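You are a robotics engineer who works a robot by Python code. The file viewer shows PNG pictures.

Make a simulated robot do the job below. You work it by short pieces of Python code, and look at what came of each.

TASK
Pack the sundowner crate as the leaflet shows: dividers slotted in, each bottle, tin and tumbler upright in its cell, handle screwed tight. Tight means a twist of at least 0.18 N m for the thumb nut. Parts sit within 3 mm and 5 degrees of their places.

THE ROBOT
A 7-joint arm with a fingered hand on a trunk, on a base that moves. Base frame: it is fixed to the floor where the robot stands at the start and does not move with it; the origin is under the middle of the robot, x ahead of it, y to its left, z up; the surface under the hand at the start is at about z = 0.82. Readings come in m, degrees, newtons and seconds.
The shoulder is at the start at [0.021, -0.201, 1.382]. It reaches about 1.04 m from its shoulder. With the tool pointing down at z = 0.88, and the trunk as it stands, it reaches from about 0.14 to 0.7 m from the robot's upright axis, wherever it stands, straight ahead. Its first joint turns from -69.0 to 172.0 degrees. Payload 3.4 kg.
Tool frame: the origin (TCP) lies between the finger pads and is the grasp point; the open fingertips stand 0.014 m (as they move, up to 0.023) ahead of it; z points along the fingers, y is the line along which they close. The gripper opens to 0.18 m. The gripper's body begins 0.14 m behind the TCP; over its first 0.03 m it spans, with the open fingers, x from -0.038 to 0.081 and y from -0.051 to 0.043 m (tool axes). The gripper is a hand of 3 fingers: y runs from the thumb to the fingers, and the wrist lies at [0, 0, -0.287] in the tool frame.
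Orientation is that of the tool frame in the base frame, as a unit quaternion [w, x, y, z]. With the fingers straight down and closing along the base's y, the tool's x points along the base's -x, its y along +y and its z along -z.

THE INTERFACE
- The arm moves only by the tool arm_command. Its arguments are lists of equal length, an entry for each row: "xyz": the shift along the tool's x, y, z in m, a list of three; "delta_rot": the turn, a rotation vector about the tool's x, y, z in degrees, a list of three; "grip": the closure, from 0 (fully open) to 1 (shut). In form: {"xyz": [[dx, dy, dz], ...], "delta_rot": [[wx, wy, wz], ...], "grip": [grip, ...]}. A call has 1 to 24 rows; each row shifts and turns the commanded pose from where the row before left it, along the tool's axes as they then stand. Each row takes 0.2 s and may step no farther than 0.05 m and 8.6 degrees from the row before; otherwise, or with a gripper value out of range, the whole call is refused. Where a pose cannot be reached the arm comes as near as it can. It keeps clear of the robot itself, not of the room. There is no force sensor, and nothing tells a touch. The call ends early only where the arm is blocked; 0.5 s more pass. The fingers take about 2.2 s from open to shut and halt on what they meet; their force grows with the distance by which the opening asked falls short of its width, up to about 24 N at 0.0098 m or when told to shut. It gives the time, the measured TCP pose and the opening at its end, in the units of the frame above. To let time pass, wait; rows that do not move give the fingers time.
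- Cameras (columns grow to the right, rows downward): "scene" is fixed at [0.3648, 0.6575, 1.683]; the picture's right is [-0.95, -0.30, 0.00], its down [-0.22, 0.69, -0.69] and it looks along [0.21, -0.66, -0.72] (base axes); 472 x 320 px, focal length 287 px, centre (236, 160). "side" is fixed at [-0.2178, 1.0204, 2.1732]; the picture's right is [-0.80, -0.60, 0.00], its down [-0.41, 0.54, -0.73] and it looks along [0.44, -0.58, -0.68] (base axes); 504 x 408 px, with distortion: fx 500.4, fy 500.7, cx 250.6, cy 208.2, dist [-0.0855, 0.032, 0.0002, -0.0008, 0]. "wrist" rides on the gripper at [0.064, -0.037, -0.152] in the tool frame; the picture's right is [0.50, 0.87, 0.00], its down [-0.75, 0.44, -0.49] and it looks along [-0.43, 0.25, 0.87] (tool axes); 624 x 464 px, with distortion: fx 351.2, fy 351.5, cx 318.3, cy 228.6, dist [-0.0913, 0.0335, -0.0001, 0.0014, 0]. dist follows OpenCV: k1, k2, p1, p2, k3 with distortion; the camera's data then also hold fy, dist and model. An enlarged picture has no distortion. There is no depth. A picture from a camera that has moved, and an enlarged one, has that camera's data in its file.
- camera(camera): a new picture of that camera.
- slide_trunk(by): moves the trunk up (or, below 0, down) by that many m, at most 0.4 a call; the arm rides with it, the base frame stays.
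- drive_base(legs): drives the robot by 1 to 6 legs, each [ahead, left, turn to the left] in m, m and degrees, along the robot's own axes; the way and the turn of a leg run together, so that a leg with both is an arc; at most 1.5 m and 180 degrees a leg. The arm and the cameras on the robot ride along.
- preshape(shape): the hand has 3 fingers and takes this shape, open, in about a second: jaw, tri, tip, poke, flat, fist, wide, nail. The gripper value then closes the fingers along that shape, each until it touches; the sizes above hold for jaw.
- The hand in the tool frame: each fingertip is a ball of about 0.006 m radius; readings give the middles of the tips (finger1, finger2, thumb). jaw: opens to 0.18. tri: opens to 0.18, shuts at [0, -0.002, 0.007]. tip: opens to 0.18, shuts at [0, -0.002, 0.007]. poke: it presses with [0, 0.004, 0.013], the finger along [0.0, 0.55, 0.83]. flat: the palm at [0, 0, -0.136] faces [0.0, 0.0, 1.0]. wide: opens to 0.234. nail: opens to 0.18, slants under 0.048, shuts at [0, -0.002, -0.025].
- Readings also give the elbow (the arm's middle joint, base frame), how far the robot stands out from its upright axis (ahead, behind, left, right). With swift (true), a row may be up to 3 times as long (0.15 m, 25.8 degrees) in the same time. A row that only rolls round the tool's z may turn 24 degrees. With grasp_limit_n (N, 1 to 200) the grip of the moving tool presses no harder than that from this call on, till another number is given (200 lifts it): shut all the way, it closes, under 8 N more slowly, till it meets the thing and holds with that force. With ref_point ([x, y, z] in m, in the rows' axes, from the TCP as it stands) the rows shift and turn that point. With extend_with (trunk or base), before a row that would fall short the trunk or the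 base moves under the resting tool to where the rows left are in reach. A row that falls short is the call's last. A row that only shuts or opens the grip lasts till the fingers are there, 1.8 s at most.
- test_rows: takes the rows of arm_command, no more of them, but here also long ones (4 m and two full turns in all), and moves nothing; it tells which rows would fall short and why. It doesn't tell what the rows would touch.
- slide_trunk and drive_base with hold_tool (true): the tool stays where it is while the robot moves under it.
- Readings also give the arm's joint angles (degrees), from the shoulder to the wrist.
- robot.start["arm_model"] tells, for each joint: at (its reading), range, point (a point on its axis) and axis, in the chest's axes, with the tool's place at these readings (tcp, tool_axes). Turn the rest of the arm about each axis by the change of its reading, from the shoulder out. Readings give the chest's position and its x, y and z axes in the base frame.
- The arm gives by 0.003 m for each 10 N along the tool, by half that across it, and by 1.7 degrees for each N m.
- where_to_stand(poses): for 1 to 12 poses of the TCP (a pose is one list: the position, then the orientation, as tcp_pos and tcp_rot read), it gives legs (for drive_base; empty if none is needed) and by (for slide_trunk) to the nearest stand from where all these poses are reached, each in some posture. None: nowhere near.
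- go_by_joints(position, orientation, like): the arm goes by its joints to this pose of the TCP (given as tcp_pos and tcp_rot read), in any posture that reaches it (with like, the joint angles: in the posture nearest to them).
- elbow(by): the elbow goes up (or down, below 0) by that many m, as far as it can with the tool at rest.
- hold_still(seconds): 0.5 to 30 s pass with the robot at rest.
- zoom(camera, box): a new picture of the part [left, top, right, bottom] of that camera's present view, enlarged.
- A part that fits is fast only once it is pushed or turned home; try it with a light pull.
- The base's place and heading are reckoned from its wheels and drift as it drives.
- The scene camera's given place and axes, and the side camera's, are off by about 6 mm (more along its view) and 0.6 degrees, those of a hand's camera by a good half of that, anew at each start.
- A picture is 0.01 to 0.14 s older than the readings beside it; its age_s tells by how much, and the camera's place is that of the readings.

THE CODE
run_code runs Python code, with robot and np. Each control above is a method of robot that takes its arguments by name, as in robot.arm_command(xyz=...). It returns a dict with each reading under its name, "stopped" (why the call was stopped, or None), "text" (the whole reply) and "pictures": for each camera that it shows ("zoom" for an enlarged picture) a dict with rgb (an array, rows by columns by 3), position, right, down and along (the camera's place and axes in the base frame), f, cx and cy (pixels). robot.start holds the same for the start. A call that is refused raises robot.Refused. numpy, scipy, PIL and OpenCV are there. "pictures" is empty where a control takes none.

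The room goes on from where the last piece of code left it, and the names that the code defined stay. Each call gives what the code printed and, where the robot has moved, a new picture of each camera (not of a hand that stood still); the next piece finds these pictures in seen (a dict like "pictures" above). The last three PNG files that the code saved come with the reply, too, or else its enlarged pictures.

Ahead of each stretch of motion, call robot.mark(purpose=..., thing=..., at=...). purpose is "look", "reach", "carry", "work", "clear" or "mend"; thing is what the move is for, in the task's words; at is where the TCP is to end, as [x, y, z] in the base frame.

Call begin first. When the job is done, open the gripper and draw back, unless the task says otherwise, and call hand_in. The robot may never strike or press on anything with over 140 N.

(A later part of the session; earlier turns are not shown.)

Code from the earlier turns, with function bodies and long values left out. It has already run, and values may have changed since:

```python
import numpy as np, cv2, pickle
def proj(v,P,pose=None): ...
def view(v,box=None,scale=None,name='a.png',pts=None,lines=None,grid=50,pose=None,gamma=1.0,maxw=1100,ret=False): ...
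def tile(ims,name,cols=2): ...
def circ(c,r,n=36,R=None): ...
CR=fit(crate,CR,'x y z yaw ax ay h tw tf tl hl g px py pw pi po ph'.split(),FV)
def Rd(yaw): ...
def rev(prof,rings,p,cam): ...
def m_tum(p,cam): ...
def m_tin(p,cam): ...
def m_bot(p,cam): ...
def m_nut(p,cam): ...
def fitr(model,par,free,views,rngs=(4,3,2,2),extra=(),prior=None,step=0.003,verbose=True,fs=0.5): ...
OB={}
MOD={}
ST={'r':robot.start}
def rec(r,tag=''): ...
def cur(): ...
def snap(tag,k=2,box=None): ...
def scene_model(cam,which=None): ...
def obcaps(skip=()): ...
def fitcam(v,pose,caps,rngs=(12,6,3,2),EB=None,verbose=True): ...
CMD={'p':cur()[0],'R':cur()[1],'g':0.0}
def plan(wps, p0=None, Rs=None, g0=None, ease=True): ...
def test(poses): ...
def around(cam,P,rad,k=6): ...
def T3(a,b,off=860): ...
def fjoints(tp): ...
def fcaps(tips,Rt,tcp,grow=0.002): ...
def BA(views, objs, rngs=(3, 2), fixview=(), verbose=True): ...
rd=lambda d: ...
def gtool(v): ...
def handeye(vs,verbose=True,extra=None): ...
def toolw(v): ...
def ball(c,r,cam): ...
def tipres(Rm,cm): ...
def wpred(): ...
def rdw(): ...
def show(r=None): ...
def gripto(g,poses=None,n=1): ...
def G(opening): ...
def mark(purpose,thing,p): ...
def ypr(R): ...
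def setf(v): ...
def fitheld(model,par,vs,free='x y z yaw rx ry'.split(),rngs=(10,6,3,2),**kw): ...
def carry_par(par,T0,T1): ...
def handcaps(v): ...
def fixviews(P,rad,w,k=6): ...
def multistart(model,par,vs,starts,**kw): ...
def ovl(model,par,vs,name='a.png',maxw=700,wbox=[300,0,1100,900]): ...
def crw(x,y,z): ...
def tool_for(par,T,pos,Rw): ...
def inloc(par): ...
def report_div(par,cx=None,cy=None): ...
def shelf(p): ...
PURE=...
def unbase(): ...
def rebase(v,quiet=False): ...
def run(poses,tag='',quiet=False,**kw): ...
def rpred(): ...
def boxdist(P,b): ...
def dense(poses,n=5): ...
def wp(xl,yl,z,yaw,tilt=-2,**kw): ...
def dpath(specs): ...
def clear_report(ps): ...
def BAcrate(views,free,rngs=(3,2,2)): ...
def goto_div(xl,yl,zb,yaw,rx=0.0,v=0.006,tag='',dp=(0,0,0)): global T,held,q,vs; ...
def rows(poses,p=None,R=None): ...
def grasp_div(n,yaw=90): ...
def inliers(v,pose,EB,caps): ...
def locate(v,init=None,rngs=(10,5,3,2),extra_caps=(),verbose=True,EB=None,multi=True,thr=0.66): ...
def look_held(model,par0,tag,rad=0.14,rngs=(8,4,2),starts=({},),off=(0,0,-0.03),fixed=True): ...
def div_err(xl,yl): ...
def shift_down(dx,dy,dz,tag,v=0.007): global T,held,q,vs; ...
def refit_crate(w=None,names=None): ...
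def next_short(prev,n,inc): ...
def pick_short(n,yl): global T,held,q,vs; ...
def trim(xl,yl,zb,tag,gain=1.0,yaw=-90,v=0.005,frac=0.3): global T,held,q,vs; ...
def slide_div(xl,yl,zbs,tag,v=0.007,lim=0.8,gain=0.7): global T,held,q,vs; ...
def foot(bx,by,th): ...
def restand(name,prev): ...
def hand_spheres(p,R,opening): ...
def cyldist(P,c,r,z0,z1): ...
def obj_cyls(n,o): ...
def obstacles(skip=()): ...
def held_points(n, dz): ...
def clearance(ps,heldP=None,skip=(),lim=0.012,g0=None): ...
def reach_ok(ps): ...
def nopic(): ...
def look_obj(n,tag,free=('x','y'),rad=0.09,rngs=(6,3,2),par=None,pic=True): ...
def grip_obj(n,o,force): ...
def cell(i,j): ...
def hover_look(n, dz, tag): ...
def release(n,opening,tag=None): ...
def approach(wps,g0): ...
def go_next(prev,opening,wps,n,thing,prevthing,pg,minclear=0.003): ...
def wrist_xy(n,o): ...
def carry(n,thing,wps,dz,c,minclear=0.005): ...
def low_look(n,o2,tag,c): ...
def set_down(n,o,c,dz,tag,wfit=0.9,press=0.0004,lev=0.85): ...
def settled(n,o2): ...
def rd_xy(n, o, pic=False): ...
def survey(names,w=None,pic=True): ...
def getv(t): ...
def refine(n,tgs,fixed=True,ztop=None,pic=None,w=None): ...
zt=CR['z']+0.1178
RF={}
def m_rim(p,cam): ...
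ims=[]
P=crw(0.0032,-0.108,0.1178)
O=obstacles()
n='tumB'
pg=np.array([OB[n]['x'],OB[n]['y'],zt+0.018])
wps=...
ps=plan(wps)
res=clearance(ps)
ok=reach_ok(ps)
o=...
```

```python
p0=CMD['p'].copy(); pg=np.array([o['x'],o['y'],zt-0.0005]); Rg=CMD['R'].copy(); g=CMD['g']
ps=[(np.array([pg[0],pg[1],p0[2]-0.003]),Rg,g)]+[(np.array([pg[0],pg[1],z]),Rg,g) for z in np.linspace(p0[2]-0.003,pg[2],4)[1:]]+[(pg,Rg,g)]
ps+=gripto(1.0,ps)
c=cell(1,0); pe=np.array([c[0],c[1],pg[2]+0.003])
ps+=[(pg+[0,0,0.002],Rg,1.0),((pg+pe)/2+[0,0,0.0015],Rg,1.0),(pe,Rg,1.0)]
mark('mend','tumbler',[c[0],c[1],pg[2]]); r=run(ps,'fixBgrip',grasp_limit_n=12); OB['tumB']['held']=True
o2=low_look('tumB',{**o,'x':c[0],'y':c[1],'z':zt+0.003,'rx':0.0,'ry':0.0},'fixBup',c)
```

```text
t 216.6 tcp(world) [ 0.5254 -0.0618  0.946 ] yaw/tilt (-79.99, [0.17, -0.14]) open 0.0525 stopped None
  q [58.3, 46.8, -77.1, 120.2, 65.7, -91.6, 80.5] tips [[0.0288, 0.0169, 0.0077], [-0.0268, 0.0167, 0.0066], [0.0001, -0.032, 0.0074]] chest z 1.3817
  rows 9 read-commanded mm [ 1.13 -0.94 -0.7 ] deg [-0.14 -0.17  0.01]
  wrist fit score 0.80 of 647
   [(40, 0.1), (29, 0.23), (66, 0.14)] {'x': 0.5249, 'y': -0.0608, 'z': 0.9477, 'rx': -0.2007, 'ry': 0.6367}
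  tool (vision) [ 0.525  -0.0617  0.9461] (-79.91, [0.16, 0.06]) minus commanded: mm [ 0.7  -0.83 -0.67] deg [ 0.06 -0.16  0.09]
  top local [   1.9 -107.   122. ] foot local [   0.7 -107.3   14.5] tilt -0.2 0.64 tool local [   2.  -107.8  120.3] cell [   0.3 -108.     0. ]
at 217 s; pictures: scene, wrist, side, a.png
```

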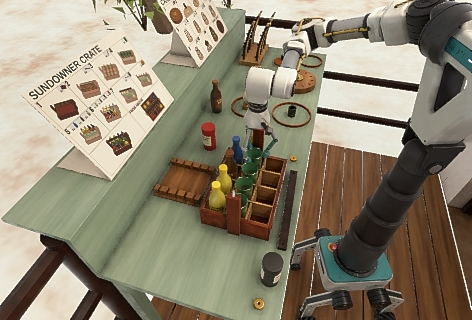

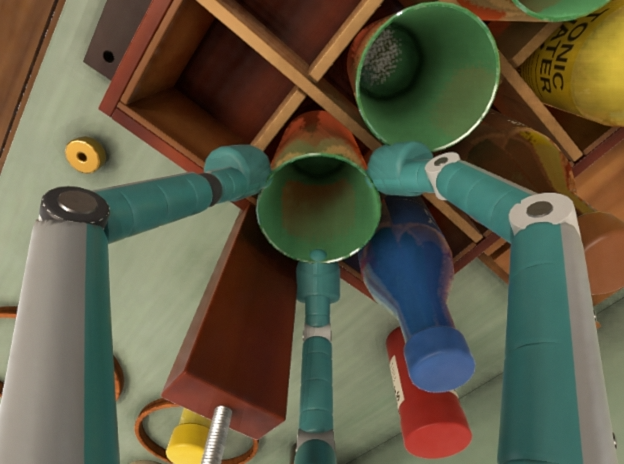

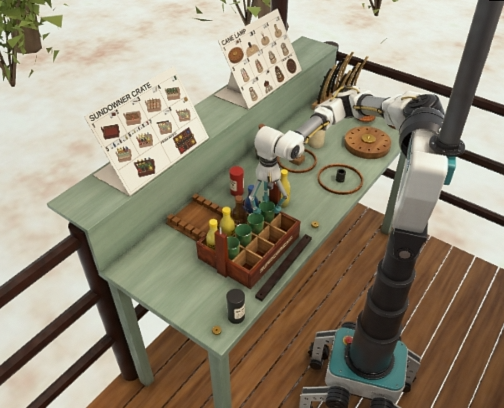

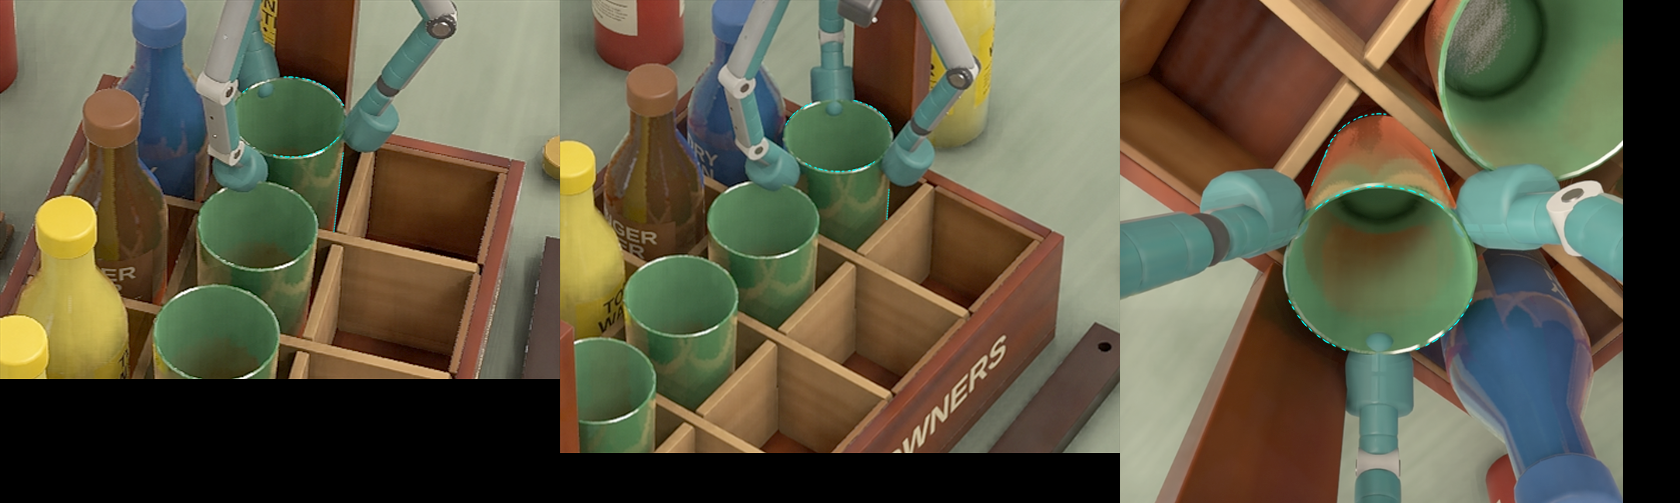

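```python
p0=CMD['p'].copy(); Rg=CMD['R'].copy()
ps=[(p0+[-0.0005,-0.0002,-0.0025],Rg,1.0),(p0+[-0.0005,-0.0002,-0.0047],Rg,1.0),(p0+[-0.0005,-0.0002,-0.0047],Rg,1.0)]
ps+=gripto(G(0.065),ps)
r=run(ps,'fixBdown')
o2=low_look('tumB',{**o2,'z':zt,'rx':0.0,'ry':0.0},'fixBdown',c)
```

```text
t 218.2 tcp(world) [ 0.5237 -0.0601  0.9421] yaw/tilt (-79.99, [0.17, -0.14]) open 0.0651 stopped None
  q [57.9, 46.7, -77.4, 120.0, 65.1, -91.2, 80.4] tips [[0.0332, 0.0195, 0.0068], [-0.033, 0.0194, 0.0071], [0.0001, -0.0382, 0.0074]] chest z 1.3817
  rows 4 read-commanded mm [-0.05  0.98  0.1 ] deg [-0.14 -0.17  0.01]
  wrist fit score 0.79 of 658
   [(47, 0.28), (36, 0.14), (85, 0.24)] {'x': 0.5232, 'y': -0.0619, 'z': 0.9434, 'rx': 0.4713, 'ry': 0.2849}
  tool (vision) [ 0.5243 -0.0618  0.9413] (-79.91, [0.16, 0.06]) minus commanded: mm [ 0.58 -0.76 -0.76] deg [ 0.06 -0.16  0.09]
  top local [   0.3 -108.   117.6] foot local [  -0.3 -107.1   10.1] tilt 0.47 0.28 tool local [   1.4 -107.9  115.5] cell [   0.3 -108.     0. ]
at 218 s; pictures: scene, wrist, side, a.png
```

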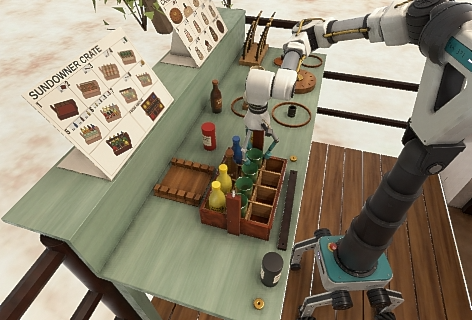

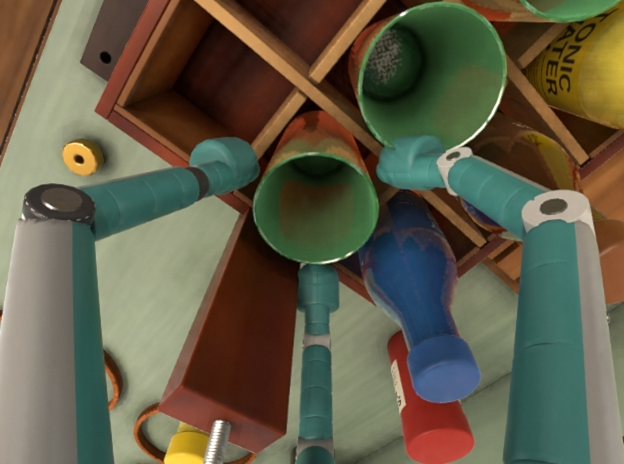

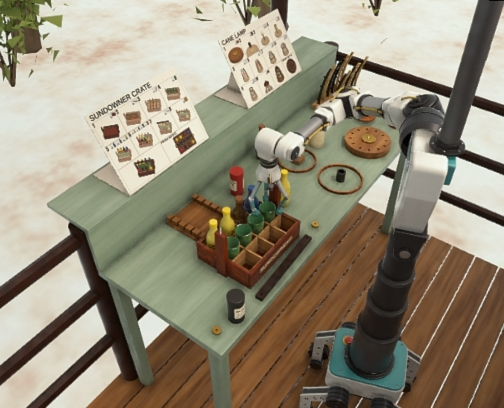

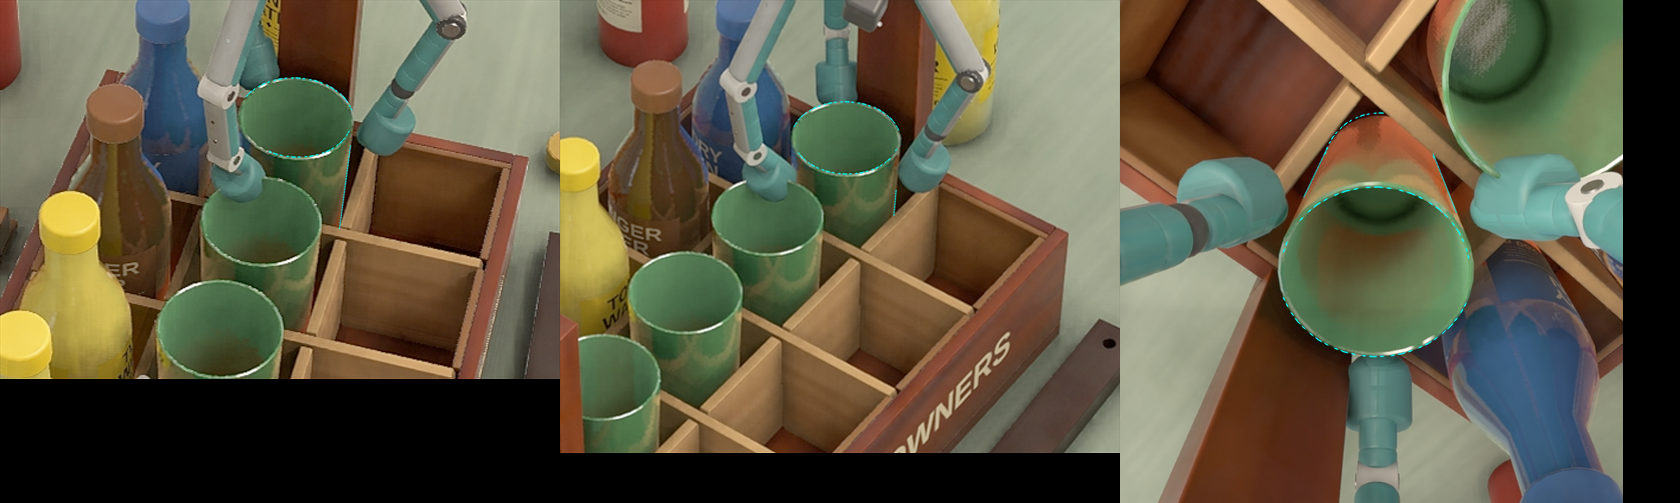

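```python
OB['tumB']={**o2,'z':zt,'rx':0.0,'ry':0.0,'held':False}
def go_to(n,wps,thing,pg,prev=None,opening=None,prevthing=None,minclear=3,exempt=()):
    sv=dict(CMD); unbase()
    if opening: CMD['g']=G(opening)
    ps=plan(wps); res=clearance(ps); ok=reach_ok(ps); CMD.update(sv)
    bad={k:v for k,v in res.items() if v[0]<minclear and not(v[1]<=2 and v[0]>0.3)}
    if bad or not ok: print('NOT MOVED',bad); nopic(); return None
    if opening: mark('clear',prevthing,CMD['p']+[0,0,0.05]); release(prev,opening)
    unbase(); mark('reach',thing,pg); r=run(plan(wps),'at'+n)
    w=snap('at'+n,2); w['pose']=rpred(); setf(w); o=dict(OB[n]); OB[n]['held']=True; B=scene_model(None)[1]
    vs=fixviews(np.array([o['x'],o['y'],o['z']-o['H']/2]),0.09,w); OB[n]['held']=False
    o=fitr(MOD[n],o,['x','y'],[(v,v['pose'],v['caps']) for v in vs],rngs=(6,3,2),extra=B,prior={'x':0.02,'y':0.02})
    print('  moved since first seen mm',np.round([(o['x']-OB[n]['x'])*1000,(o['y']-OB[n]['y'])*1000],1))
    return rd_xy(n,o,True)
n='red'; pg=np.array([OB[n]['x'],OB[n]['y'],0.932]); p0=PURE['p'].copy()
wps=[dict(p=p0+[0,0,0.02],v=0.008,b=0.003),dict(p=[p0[0]+0.004,p0[1]+0.006,1.03],v=0.03,b=0.015),dict(p=[0.58,-0.06,1.07],b=0.03),dict(p=[0.70,-0.13,1.04],R=Rd(-75),g=G(0.076),b=0.04),dict(p=[pg[0],pg[1],0.97],b=0.02,v=0.035),dict(p=pg,v=0.016)]
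o=go_to(n,wps,'red tin',pg)
```

```text
rows 15 clearance mm (row): {'hand-post-1': (3.0, 0), 'hand-tumA': (2.1, 0), 'hand-tumB': (2.6, 0), 'hand-red': (8.7, 13)}
t 221.6 tcp(world) [ 0.7449 -0.1657  0.9327] yaw/tilt (-75.01, [0.02, -0.15]) open 0.0757 stopped None
  q [64.8, 43.0, -73.4, 78.3, 71.8, -85.3, 38.3] tips [[0.0378, 0.0226, 0.0069], [-0.0378, 0.0221, 0.0076], [-0.0003, -0.0442, 0.0066]] chest z 1.3787
  rows 15 read-commanded mm [ 0.49 -2.    0.71] deg [-0.15 -0.02 -0.01]
   [(84, 0.24), (85, 0.38)] {'x': 0.7446, 'y': -0.1636}
  moved since first seen mm [0.1 0.1]
  part minus tool mm (wrist) [-0.3  1.4] (fixed cameras) [-0.3  2.1]
at 222 s; pictures: scene, wrist, side, b.png
```

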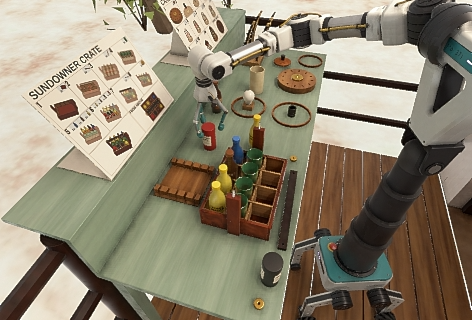

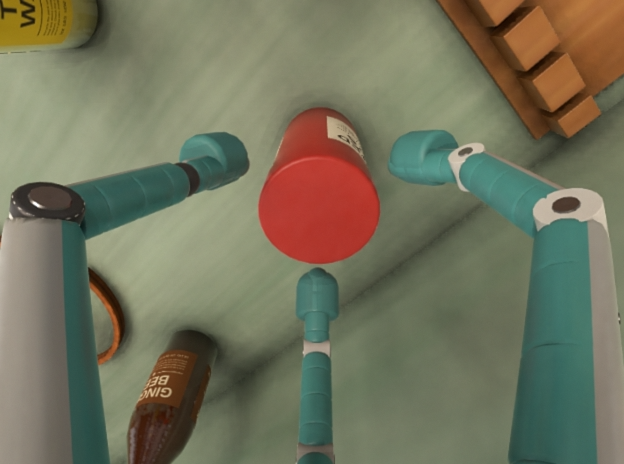

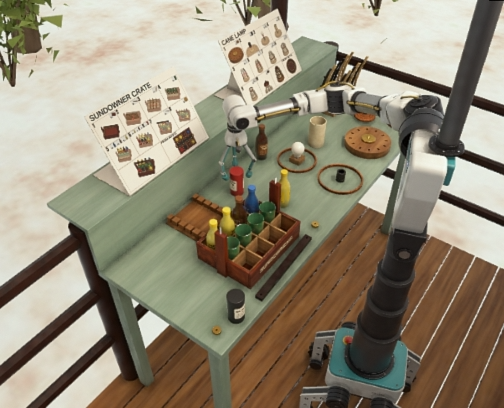

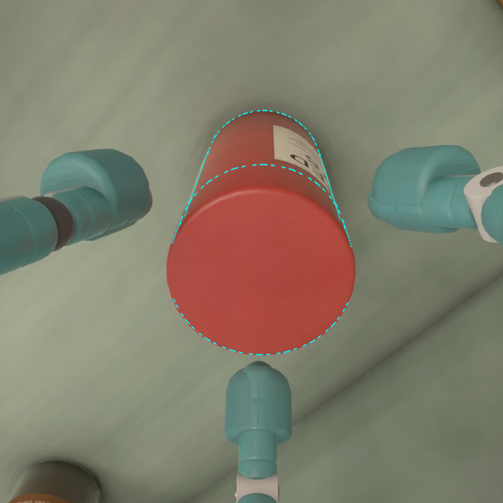

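```python
assert np.hypot(o['x']-CMD['p'][0],o['y']-CMD['p'][1])<0.004
mark('reach','red tin',[o['x'],o['y'],0.932]); dz=grip_obj('red',o,20); print(dz)
c=cell(0,3); zh=0.918+o['H']-dz; p0=PURE['p'].copy()
wps=[dict(p=[p0[0],p0[1],1.02],v=0.035,b=0.04),dict(p=[0.69,-0.09,1.15],b=0.05),dict(p=[0.53,0.06,1.15],b=0.05),dict(p=[c[0]+0.004,c[1]-0.004,1.085],b=0.025,v=0.035),dict(p=[c[0],c[1],zh],v=0.018)]
o=carry('red','red tin',wps,dz,c)
```

```text
t 223.3 tcp(world) [ 0.7435 -0.1639  0.9316] yaw/tilt (-75.01, [0.18, -0.13]) open 0.0525 stopped None
  q [64.8, 42.9, -73.4, 78.4, 71.7, -85.3, 38.5] tips [[0.0257, 0.0163, 0.0073], [-0.0284, 0.0172, 0.0078], [-0.0005, -0.0301, 0.0059]] chest z 1.3787
  rows 2 read-commanded mm [-0.64 -1.55 -0.39] deg [-0.13 -0.18 -0.01]
  tip radii [0.0304 0.0332 0.0301]
0.004415255716286537
  rows 19 clearance mm (row): {'part-tumC': (11.1, 16)}
t 227.7 tcp(world) [0.4497 0.1528 1.025 ] yaw/tilt (-75.17, [0.07, 0.1]) open 0.0519 stopped None
  q [75.5, 18.0, -86.1, 109.8, 76.5, -94.1, 95.8] tips [[0.0257, 0.0163, 0.0073], [-0.0284, 0.0172, 0.0078], [-0.0001, -0.0295, 0.0061]] chest z 1.3848
  rows 19 read-commanded mm [ 0.45 -0.67 -0.88] deg [ 0.1  -0.07 -0.17]
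  wrist fit score 0.81 of 1189
   [(66, 0.26), (70, 0.4), (57, 0.39)] {'x': 0.4499, 'y': 0.1512, 'z': 1.0297, 'rx': 0.4835, 'ry': 0.9536}
  tool (vision) [0.4489 0.1519 1.0242] (-75.08, [-0.07, 0.17]) minus commanded: mm [-0.4  -1.58 -1.66] deg [ 0.18  0.06 -0.08]
  top local [-71.  105.8 204. ] foot local [-72.9 106.8  91.8] tilt 0.48 0.95
at 228 s; pictures: scene, wrist, side, a.png
```

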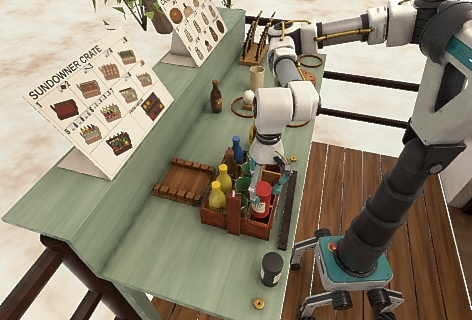

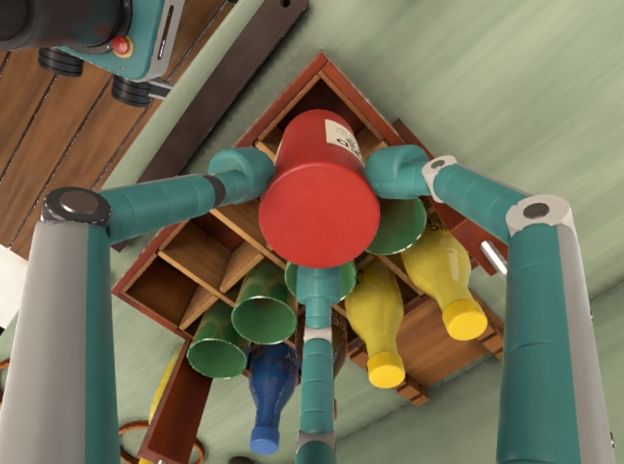

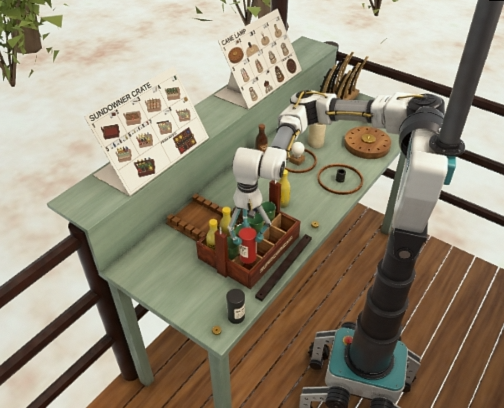

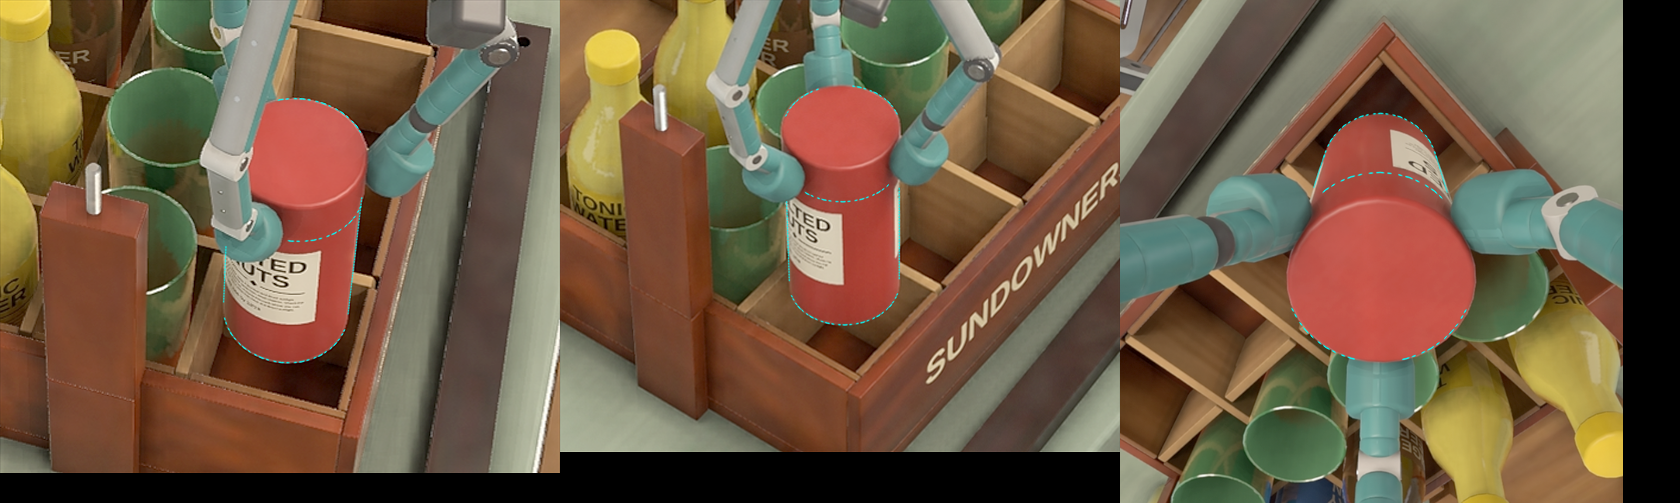

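```python
dz=o['z']-CMD['p'][2]; print(dz)
o2=set_down('red',o,c,dz,'downred',press=0.0012,wfit=0.85)
```

```text
0.005520825860831691
  tips [[0.0251, 0.0166, 0.0058], [-0.0284, 0.0172, 0.0078], [-0.0001, -0.0295, 0.0061]]
  wrist fit score 0.78 of 829
   [(40, 0.18), (32, 0.73), (50, 0.39)] {'x': 0.4493, 'y': 0.1547, 'z': 0.9494, 'rx': -0.0969, 'ry': -0.3133}
  tool (vision) [0.4484 0.1546 0.9422] (-75.05, [1.04, -0.23]) minus commanded: mm [-0.35 -0.9  -0.73] deg [ 0.18 -0.23 -0.05]
  top local [-71.6 109.3 123.6] foot local [-71.  109.1  11.4] tilt -0.1 -0.31 tool local [-72.5 109.2 116.4] cell [-71.7 108.    0. ]
at 230 s; pictures: scene, wrist, side, a.png
```

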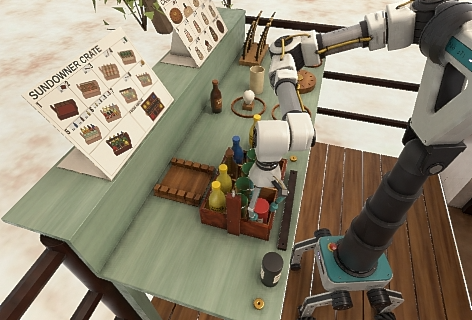

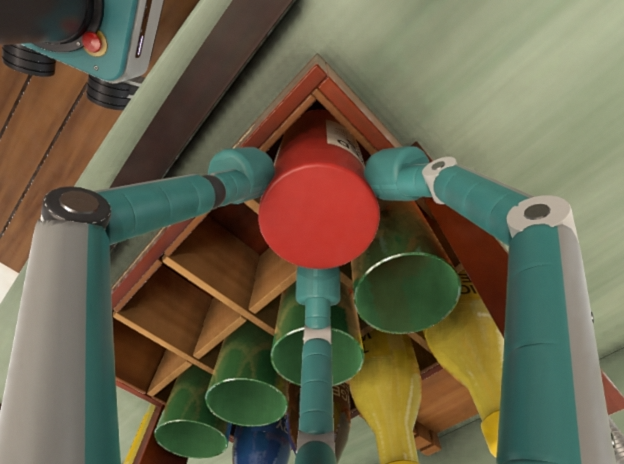

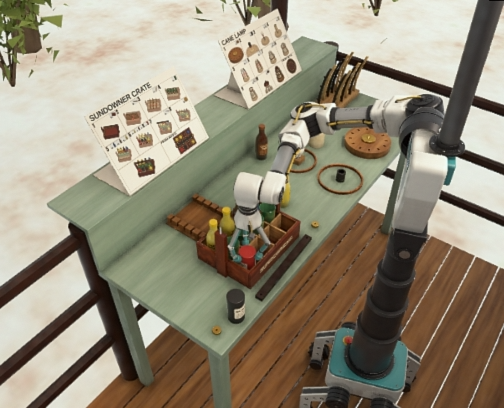

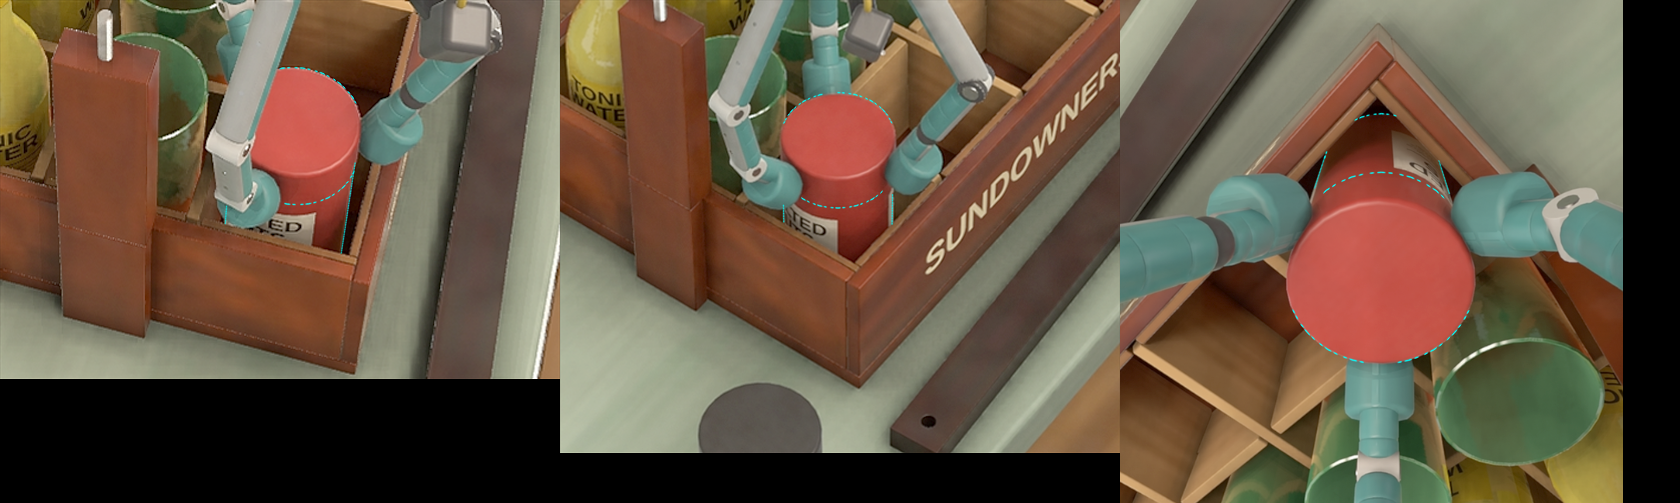

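```python
def release(n,opening,tag=None,down=0.0):
    ps=[(CMD['p']-[0,0,down],CMD['R'].copy(),CMD['g'])] if down else []
    r=run(ps+gripto(G(opening),ps or None),'rel'+n,quiet=True); unbase()
def go_to(n,wps,thing,pg,prev=None,opening=None,prevthing=None,minclear=3,down=0.0):
    sv=dict(CMD); unbase()
    if opening: CMD['g']=G(opening)
    ps=plan(wps); res=clearance(ps); ok=reach_ok(ps); CMD.update(sv)
    bad={k:v for k,v in res.items() if v[0]<minclear and not(v[1]<=2 and v[0]>0.3)}
    if bad or not ok: print('NOT MOVED',bad); nopic(); return None
    if opening: mark('clear',prevthing,CMD['p']+[0,0,0.05]); release(prev,opening,down=down)
    unbase(); mark('reach',thing,pg); r=run(plan(wps),'at'+n)
    w=snap('at'+n,2); w['pose']=rpred(); setf(w); o=dict(OB[n]); OB[n]['held']=True; B=scene_model(None)[1]
    vs=fixviews(np.array([o['x'],o['y'],o['z']-o['H']/2]),0.09,w); OB[n]['held']=False
    o=fitr(MOD[n],o,['x','y'],[(v,v['pose'],v['caps']) for v in vs],rngs=(6,3,2),extra=B,prior={'x':0.02,'y':0.02})
    print('  moved since first seen mm',np.round([(o['x']-OB[n]['x'])*1000,(o['y']-OB[n]['y'])*1000],1))
    return rd_xy(n,o,True)
settled('red',o2)
n='black'; pg=np.array([OB[n]['x'],OB[n]['y'],0.932]); p0=PURE['p'].copy()
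wps=[dict(p=p0+[0,0,0.024],v=0.010,b=0.003),dict(p=[p0[0]-0.005,p0[1]+0.005,0.995],v=0.025,b=0.015),dict(p=[0.39,0.26,1.0],R=Rd(-100),g=G(0.076),b=0.03),dict(p=[pg[0],pg[1],0.97],R=Rd(-105),b=0.02,v=0.035),dict(p=pg,v=0.016)]
o=go_to(n,wps,'black tin',pg,'red',0.069,'red tin',down=0.001)
```

```text
rows 12 clearance mm (row): {'hand-red': (4.1, 0), 'hand-black': (8.8, 10)}
t 234.7 tcp(world) [0.3757 0.3111 0.928 ] yaw/tilt (-105.08, [0.3, -0.2]) open 0.0759 stopped None
  q [67.1, -8.0, -91.3, 81.8, 66.9, -89.0, 125.3] tips [[0.0378, 0.0222, 0.0068], [-0.0381, 0.0223, 0.0065], [-0.0006, -0.044, 0.0073]] chest z 1.3816
  rows 12 read-commanded mm [ 1.19 -0.49 -4.04] deg [-0.2  -0.3  -0.08]
   [(50, 0.33), (76, 0.4)] {'x': 0.3746, 'y': 0.3117}
  moved since first seen mm [0.1 0.1]
  part minus tool mm (wrist) [1.2 2.8] (fixed cameras) [-1.1  0.5]
at 235 s; pictures: scene, wrist, side, b.png
```

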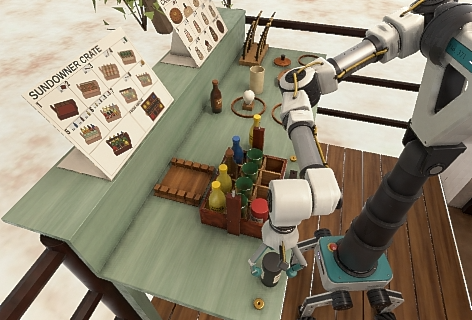

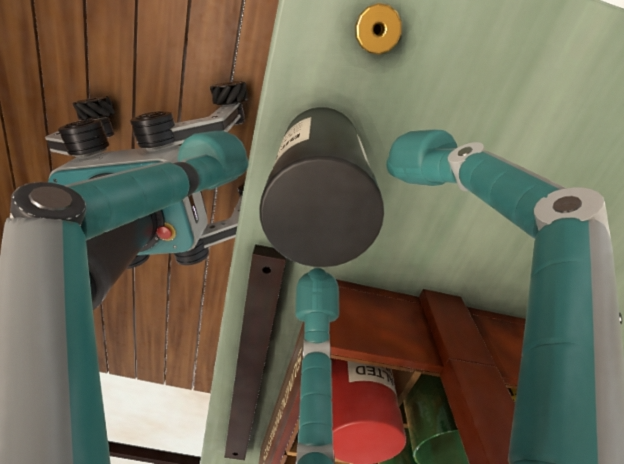

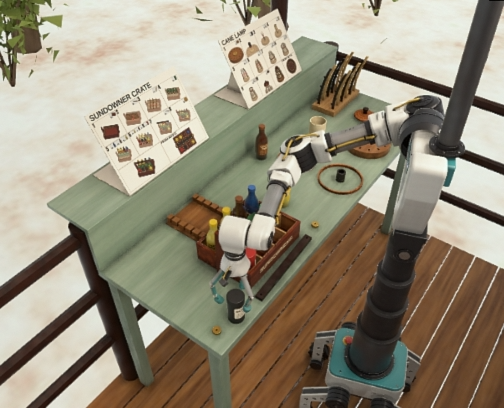

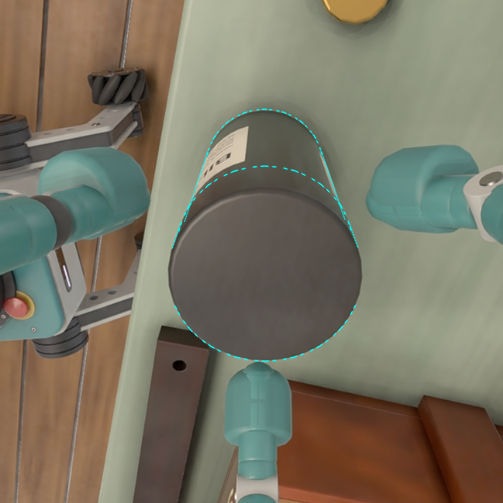

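```python
def grip_obj(n,o,force,z=None):
    p=np.array([o['x'],o['y'],CMD['p'][2] if z is None else z]); op=(1-CMD['g'])*0.18
    ps=[(p,CMD['R'],G(op-0.004))]; ps+=gripto(1.0,ps)
    r=run(ps,'grip'+n,grasp_limit_n=force); ST['heldopen']=r['opening']+0.003
    tp=np.array(r['fingertips']); print('  tip radii',np.hypot(tp[:,0],tp[:,1]))
    OB[n]['held']=True; return o['z']-p[2]
assert np.hypot(o['x']-CMD['p'][0],o['y']-CMD['p'][1])<0.005
mark('reach','black tin',[o['x'],o['y'],0.931]); dz=grip_obj('black',o,20,z=0.931); print(dz)
c=cell(0,2); zh=0.918+o['H']-dz; p0=PURE['p'].copy()
wps=[dict(p=[p0[0],p0[1]-0.004,1.03],v=0.035,b=0.04),dict(p=[0.405,0.22,1.085],b=0.04),dict(p=[c[0]-0.002,c[1]+0.003,1.085],b=0.02,v=0.04),dict(p=[c[0],c[1],zh],v=0.016)]
o=carry('black','black tin',wps,dz,c)
```

```text
t 236.5 tcp(world) [0.3769 0.3127 0.9327] yaw/tilt (-105.08, [0.3, -0.2]) open 0.0518 stopped None
  q [67.4, -8.4, -91.1, 81.2, 67.2, -89.2, 125.0] tips [[0.0254, 0.0169, 0.0072], [-0.0272, 0.0175, 0.0066], [0.0001, -0.0298, 0.0056]] chest z 1.3816
  rows 2 read-commanded mm [ 1.19 -1.68 -2.34] deg [-0.2  -0.3  -0.08]
  tip radii [0.0305 0.0323 0.0298]
0.006365789025562729
  rows 13 clearance mm (row): {}
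t 239.7 tcp(world) [0.4515 0.0805 1.0232] yaw/tilt (-105.08, [0.3, -0.2]) open 0.0521 stopped None
  q [73.0, 28.3, -84.6, 120.4, 75.3, -95.5, 125.5] tips [[0.0254, 0.0169, 0.0072], [-0.0278, 0.0167, 0.0068], [0.0001, -0.0298, 0.0056]] chest z 1.3847
  rows 13 read-commanded mm [ 1.62 -0.86 -0.77] deg [-0.2  -0.3  -0.08]
  wrist fit score 0.76 of 1139
   [(64, 0.52), (70, 0.29), (69, 0.28)] {'x': 0.4499, 'y': 0.0804, 'z': 1.0299, 'rx': -0.4797, 'ry': 0.3378}
  tool (vision) [0.45   0.0789 1.0216] (-105.05, [0.27, -0.14]) minus commanded: mm [ 0.04 -2.52 -2.31] deg [-0.14 -0.27 -0.05]
  top local [-71.7  35.  204.2] foot local [-72.4  34.1  91.8] tilt -0.48 0.34
at 240 s; pictures: scene, wrist, side, a.png
```

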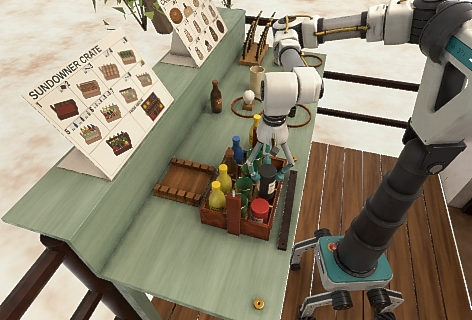

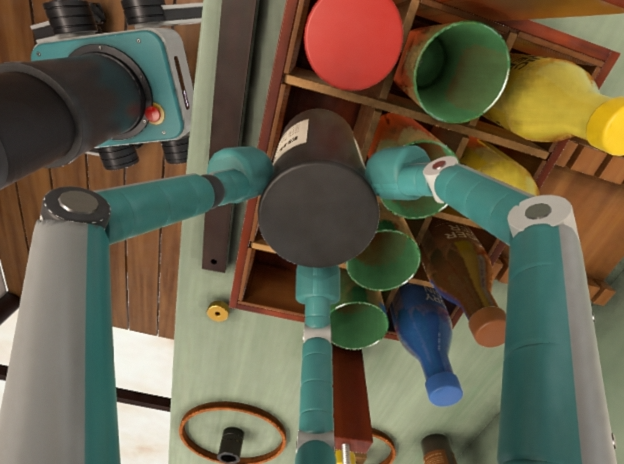

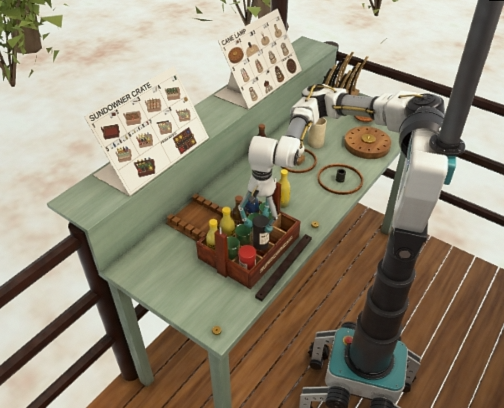

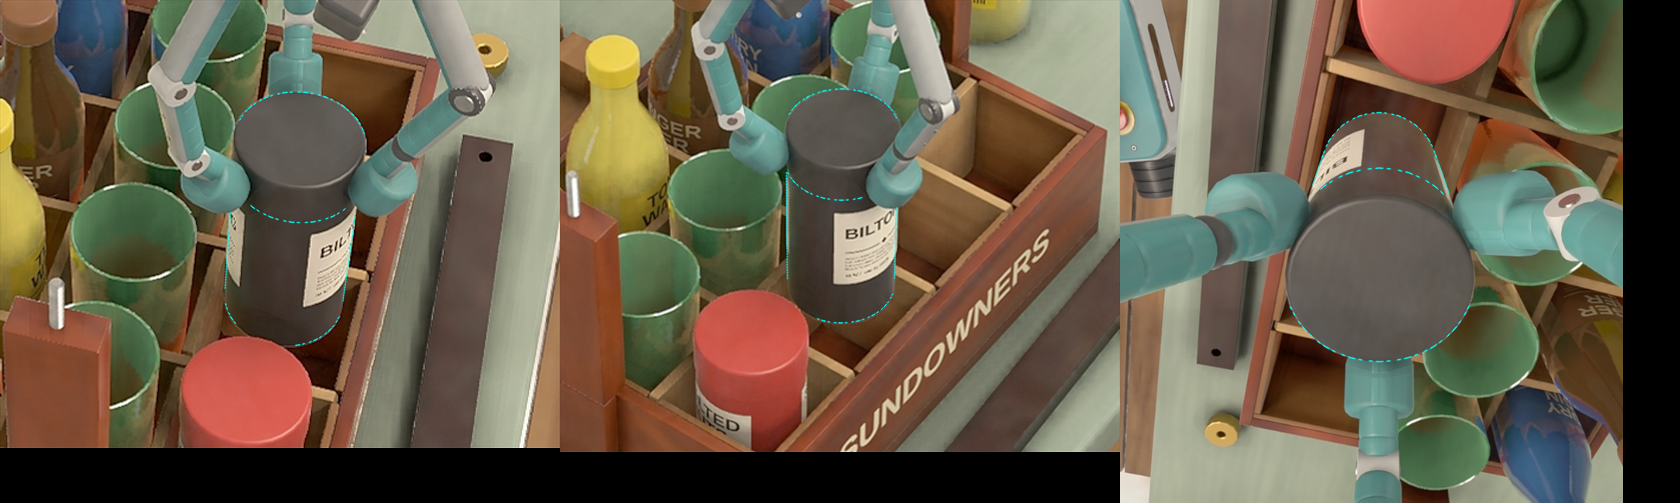

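```python
dz=o['z']-CMD['p'][2]; print(dz)
o2=set_down('black',o,c-np.array([0.0002,0.0008,0]),dz,'downblack',press=0.0015,wfit=0.85)
```

```text
0.008302286869079634
  tips [[0.0263, 0.0159, 0.0063], [-0.0273, 0.0176, 0.0063], [0.0001, -0.0298, 0.0056]]
  wrist fit score 0.73 of 905
   [(33, 0.52), (21, 0.65), (57, 0.3)] {'x': 0.4495, 'y': 0.0821, 'z': 0.9498, 'rx': -0.9341, 'ry': -0.4554}
  tool (vision) [0.4501 0.0799 0.9407] (-105.02, [0.67, 0.19]) minus commanded: mm [ 0.41 -1.98  0.13] deg [-0.21 -0.39 -0.02]
  top local [-72.1  36.7 124. ] foot local [-71.2  34.8  11.6] tilt -0.93 -0.46 tool local [-71.5  34.5 115. ] cell [-71.9  35.2   0. ]
at 242 s; pictures: scene, wrist, side, a.png
```

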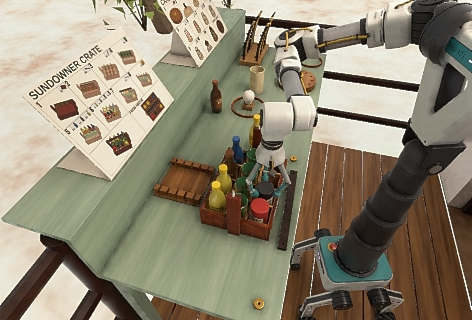

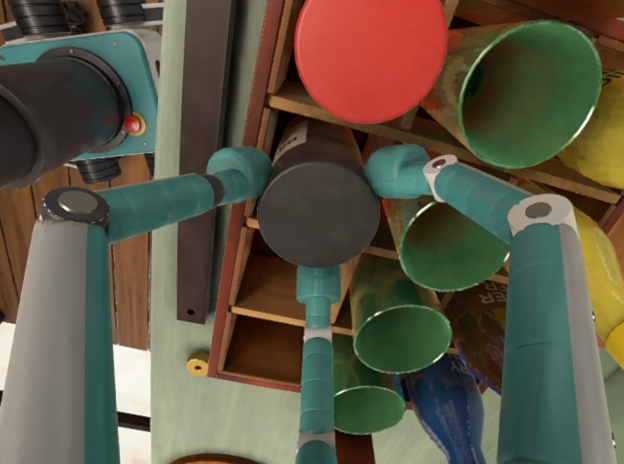

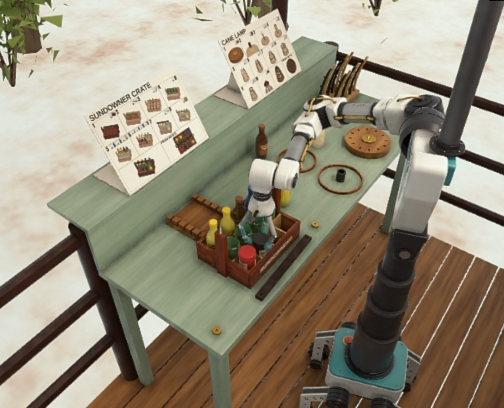

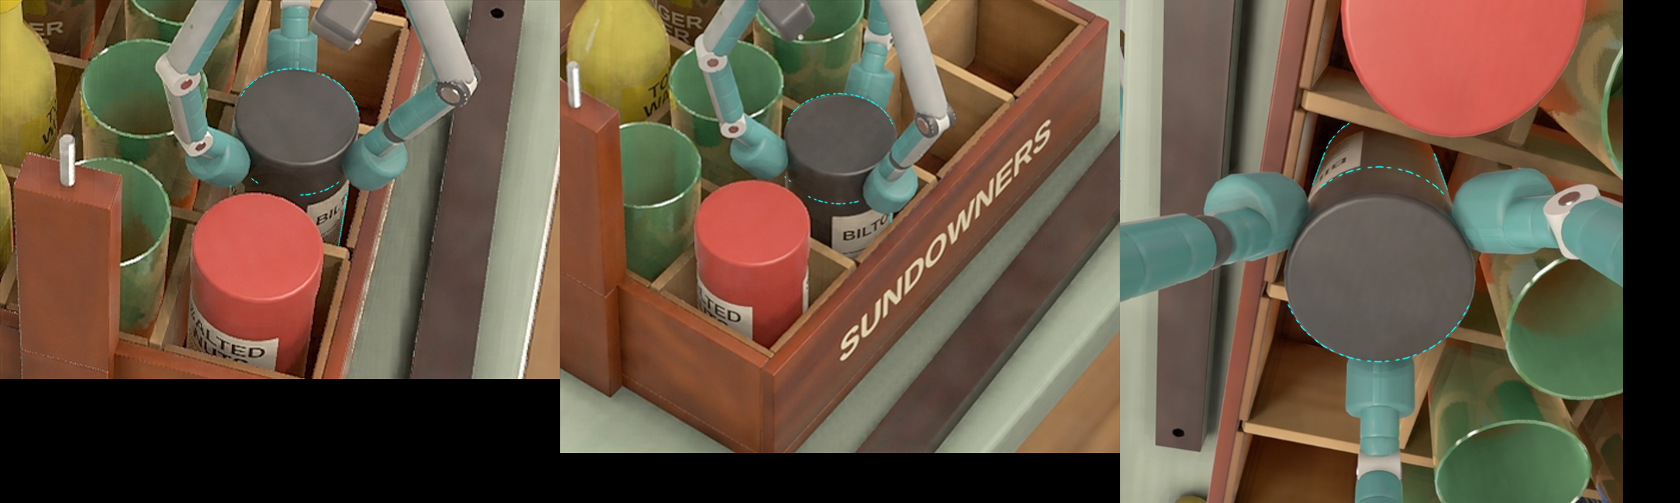

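```python
settled('black',o2)
n='brA'; pg=np.array([OB[n]['x'],OB[n]['y'],0.976]); p0=PURE['p'].copy()
wps=[dict(p=p0+[0,0,0.026],v=0.010,b=0.003),dict(p=[p0[0]+0.003,p0[1]-0.003,1.03],v=0.03,b=0.025),dict(p=[0.58,-0.04,1.085],R=Rd(-100),g=G(0.056),b=0.05),dict(p=[0.76,-0.34,1.06],R=Rd(-90),g=G(0.052),b=0.04),dict(p=[pg[0],pg[1],1.025],b=0.02,v=0.035),dict(p=pg,v=0.016)]
o=go_to(n,wps,'brown bottle',pg,'black',0.069,'black tin')
```

```text
rows 23 clearance mm (row): {'hand-black': (4.1, 0)}
t 248.8 tcp(world) [ 0.804  -0.4145  0.9775] yaw/tilt (-90.21, [0.08, -0.07]) open 0.0521 stopped None
  q [73.3, 53.9, -78.9, 56.1, 82.8, -82.1, 21.7] tips [[0.0288, 0.0159, 0.008], [-0.0288, 0.0178, 0.007], [0.0, -0.0327, 0.0071]] chest z 1.3832
  rows 23 read-commanded mm [ 0.51 -2.22  1.56] deg [-0.07 -0.08 -0.21]
   [(100, 0.34), (103, 0.3)] {'x': 0.8036, 'y': -0.4123}
  moved since first seen mm [ 0.1 -0.1]
  part minus tool mm (wrist) [-0.3 -0.7] (fixed cameras) [-0.3  2.2]
at 249 s; pictures: scene, wrist, side, b.png
```

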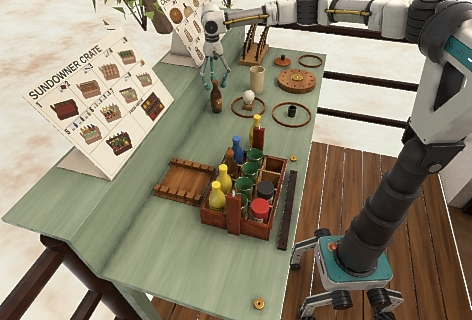

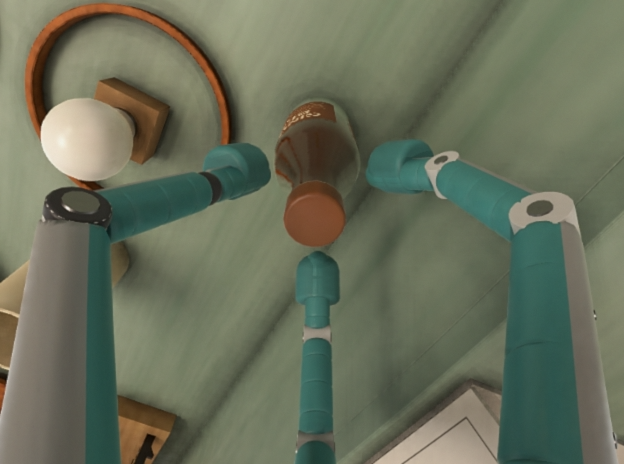

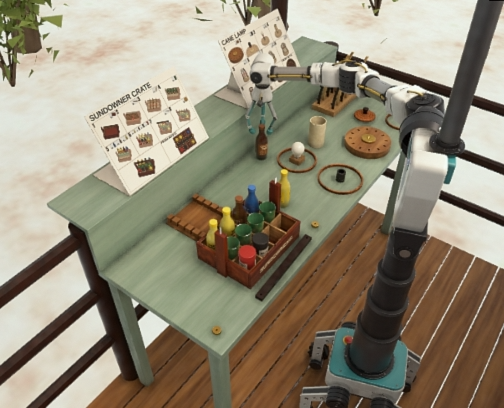

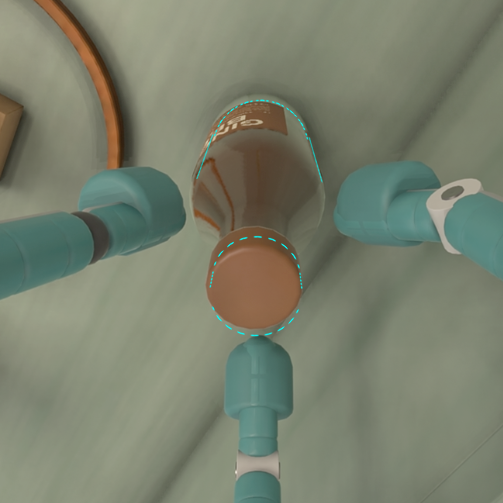

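```python
ztin=CR['z']+0.010+0.1115
for k in('red','black'):
    o1=refine(k,['hoverblack','downblack'] if k=='red' else [],ztop=ztin); OB[k].update(x=o1['x'],y=o1['y'],z=ztin)
for k in('tumB','tumA','tumD','tumC'):
    o1=refine(k,[],ztop=zt)
o.update(x=CMD['p'][0]-0.0012,y=CMD['p'][1]+0.0017)
mark('reach','brown bottle',[o['x'],o['y'],0.976]); dz=grip_obj('brA',o,24,z=0.976); print(dz)
c=cell(0,1); zh=0.919+o['H']-dz; p0=PURE['p'].copy()
wps=[dict(p=[p0[0]-0.006,p0[1]+0.003,1.04],v=0.025,b=0.03),dict(p=[0.70,-0.20,1.17],v=0.042,b=0.05),dict(p=[0.61,-0.02,1.185],v=0.042,b=0.05),dict(p=[0.50,c[1],1.18],v=0.035,b=0.03),dict(p=[c[0],c[1],1.135],v=0.025,b=0.02),dict(p=[c[0],c[1],zh],v=0.018)]
o=carry('brA','brown bottle',wps,dz,c)
```

```text
red [-70.9 109.2 121.5] error [0.8 1.2] 1.4 [('scene', [-71.0, 107.9]), ('side', [-70.8, 108.2]), ('hoverblack', [-70.1, 108.6]), ('downblack', [-71.0, 109.4])]
black [-71.7  34.  121.5] error [-0. -2.] 2.0 [('scene', [-71.7, 34.0]), ('side', [-72.0, 34.4])]
tumB [   0.  -108.   117.8] error [-0.3  0. ] 0.3 [('scene', [-0.0, -108.0]), ('side', [0.1, -108.0])]
tumA [ -0.9 -34.8 117.8] error [-1.2  1.2] 1.7 [('scene', [-0.9, -34.8]), ('side', [-0.9, -34.9])]
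tumD [  0.2  35.6 117.8] error [-0.1 -0.4] 0.4 [('scene', [0.2, 35.7]), ('side', [0.2, 35.6])]
tumC [ -1.6 107.8 117.8] error [-1.9 -0.2] 2.0 [('scene', [-1.7, 107.8]), ('side', [-1.6, 107.7])]
t 250.7 tcp(world) [ 0.8035 -0.4119  0.9761] yaw/tilt (-90.05, [0.08, -0.07]) open 0.0215 stopped None
  q [73.1, 54.0, -78.9, 56.8, 82.7, -82.0, 22.3] tips [[0.011, 0.0084, 0.0072], [-0.013, 0.0096, 0.0073], [-0.0002, -0.0155, 0.0058]] chest z 1.3832
  rows 2 read-commanded mm [ 1.23 -1.32  1.65] deg [-0.07 -0.08 -0.05]
  tip radii [0.0138 0.0162 0.0155]
0.014534821062335945
  rows 24 clearance mm (row): {}
t 256.6 tcp(world) [0.4505 0.0081 1.068 ] yaw/tilt (-90.21, [0.08, -0.07]) open 0.0215 stopped None
  q [80.4, 39.8, -86.3, 130.6, 82.5, -93.2, 110.3] tips [[0.0115, 0.0074, 0.0055], [-0.0144, 0.0073, 0.0052], [-0.0002, -0.0155, 0.0058]] chest z 1.3881
  rows 24 read-commanded mm [-0.21 -1.42 -0.97] deg [-0.07 -0.08 -0.21]
  wrist fit score 0.81 of 1070
   [(79, 0.44), (83, 0.52), (87, 0.34)] {'x': 0.4496, 'y': 0.0069, 'z': 1.0839, 'rx': 0.4503, 'ry': 0.3721}
  tool (vision) [0.4504 0.0071 1.0672] (-90.15, [0.15, 0.02]) minus commanded: mm [-0.29 -2.44 -1.69] deg [ 0.02 -0.15 -0.15]
  top local [-72.7 -38.5 258.1] foot local [-73.8 -37.2  93.8] tilt 0.45 0.37
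at 257 s; pictures: scene, wrist, side, a.png
```

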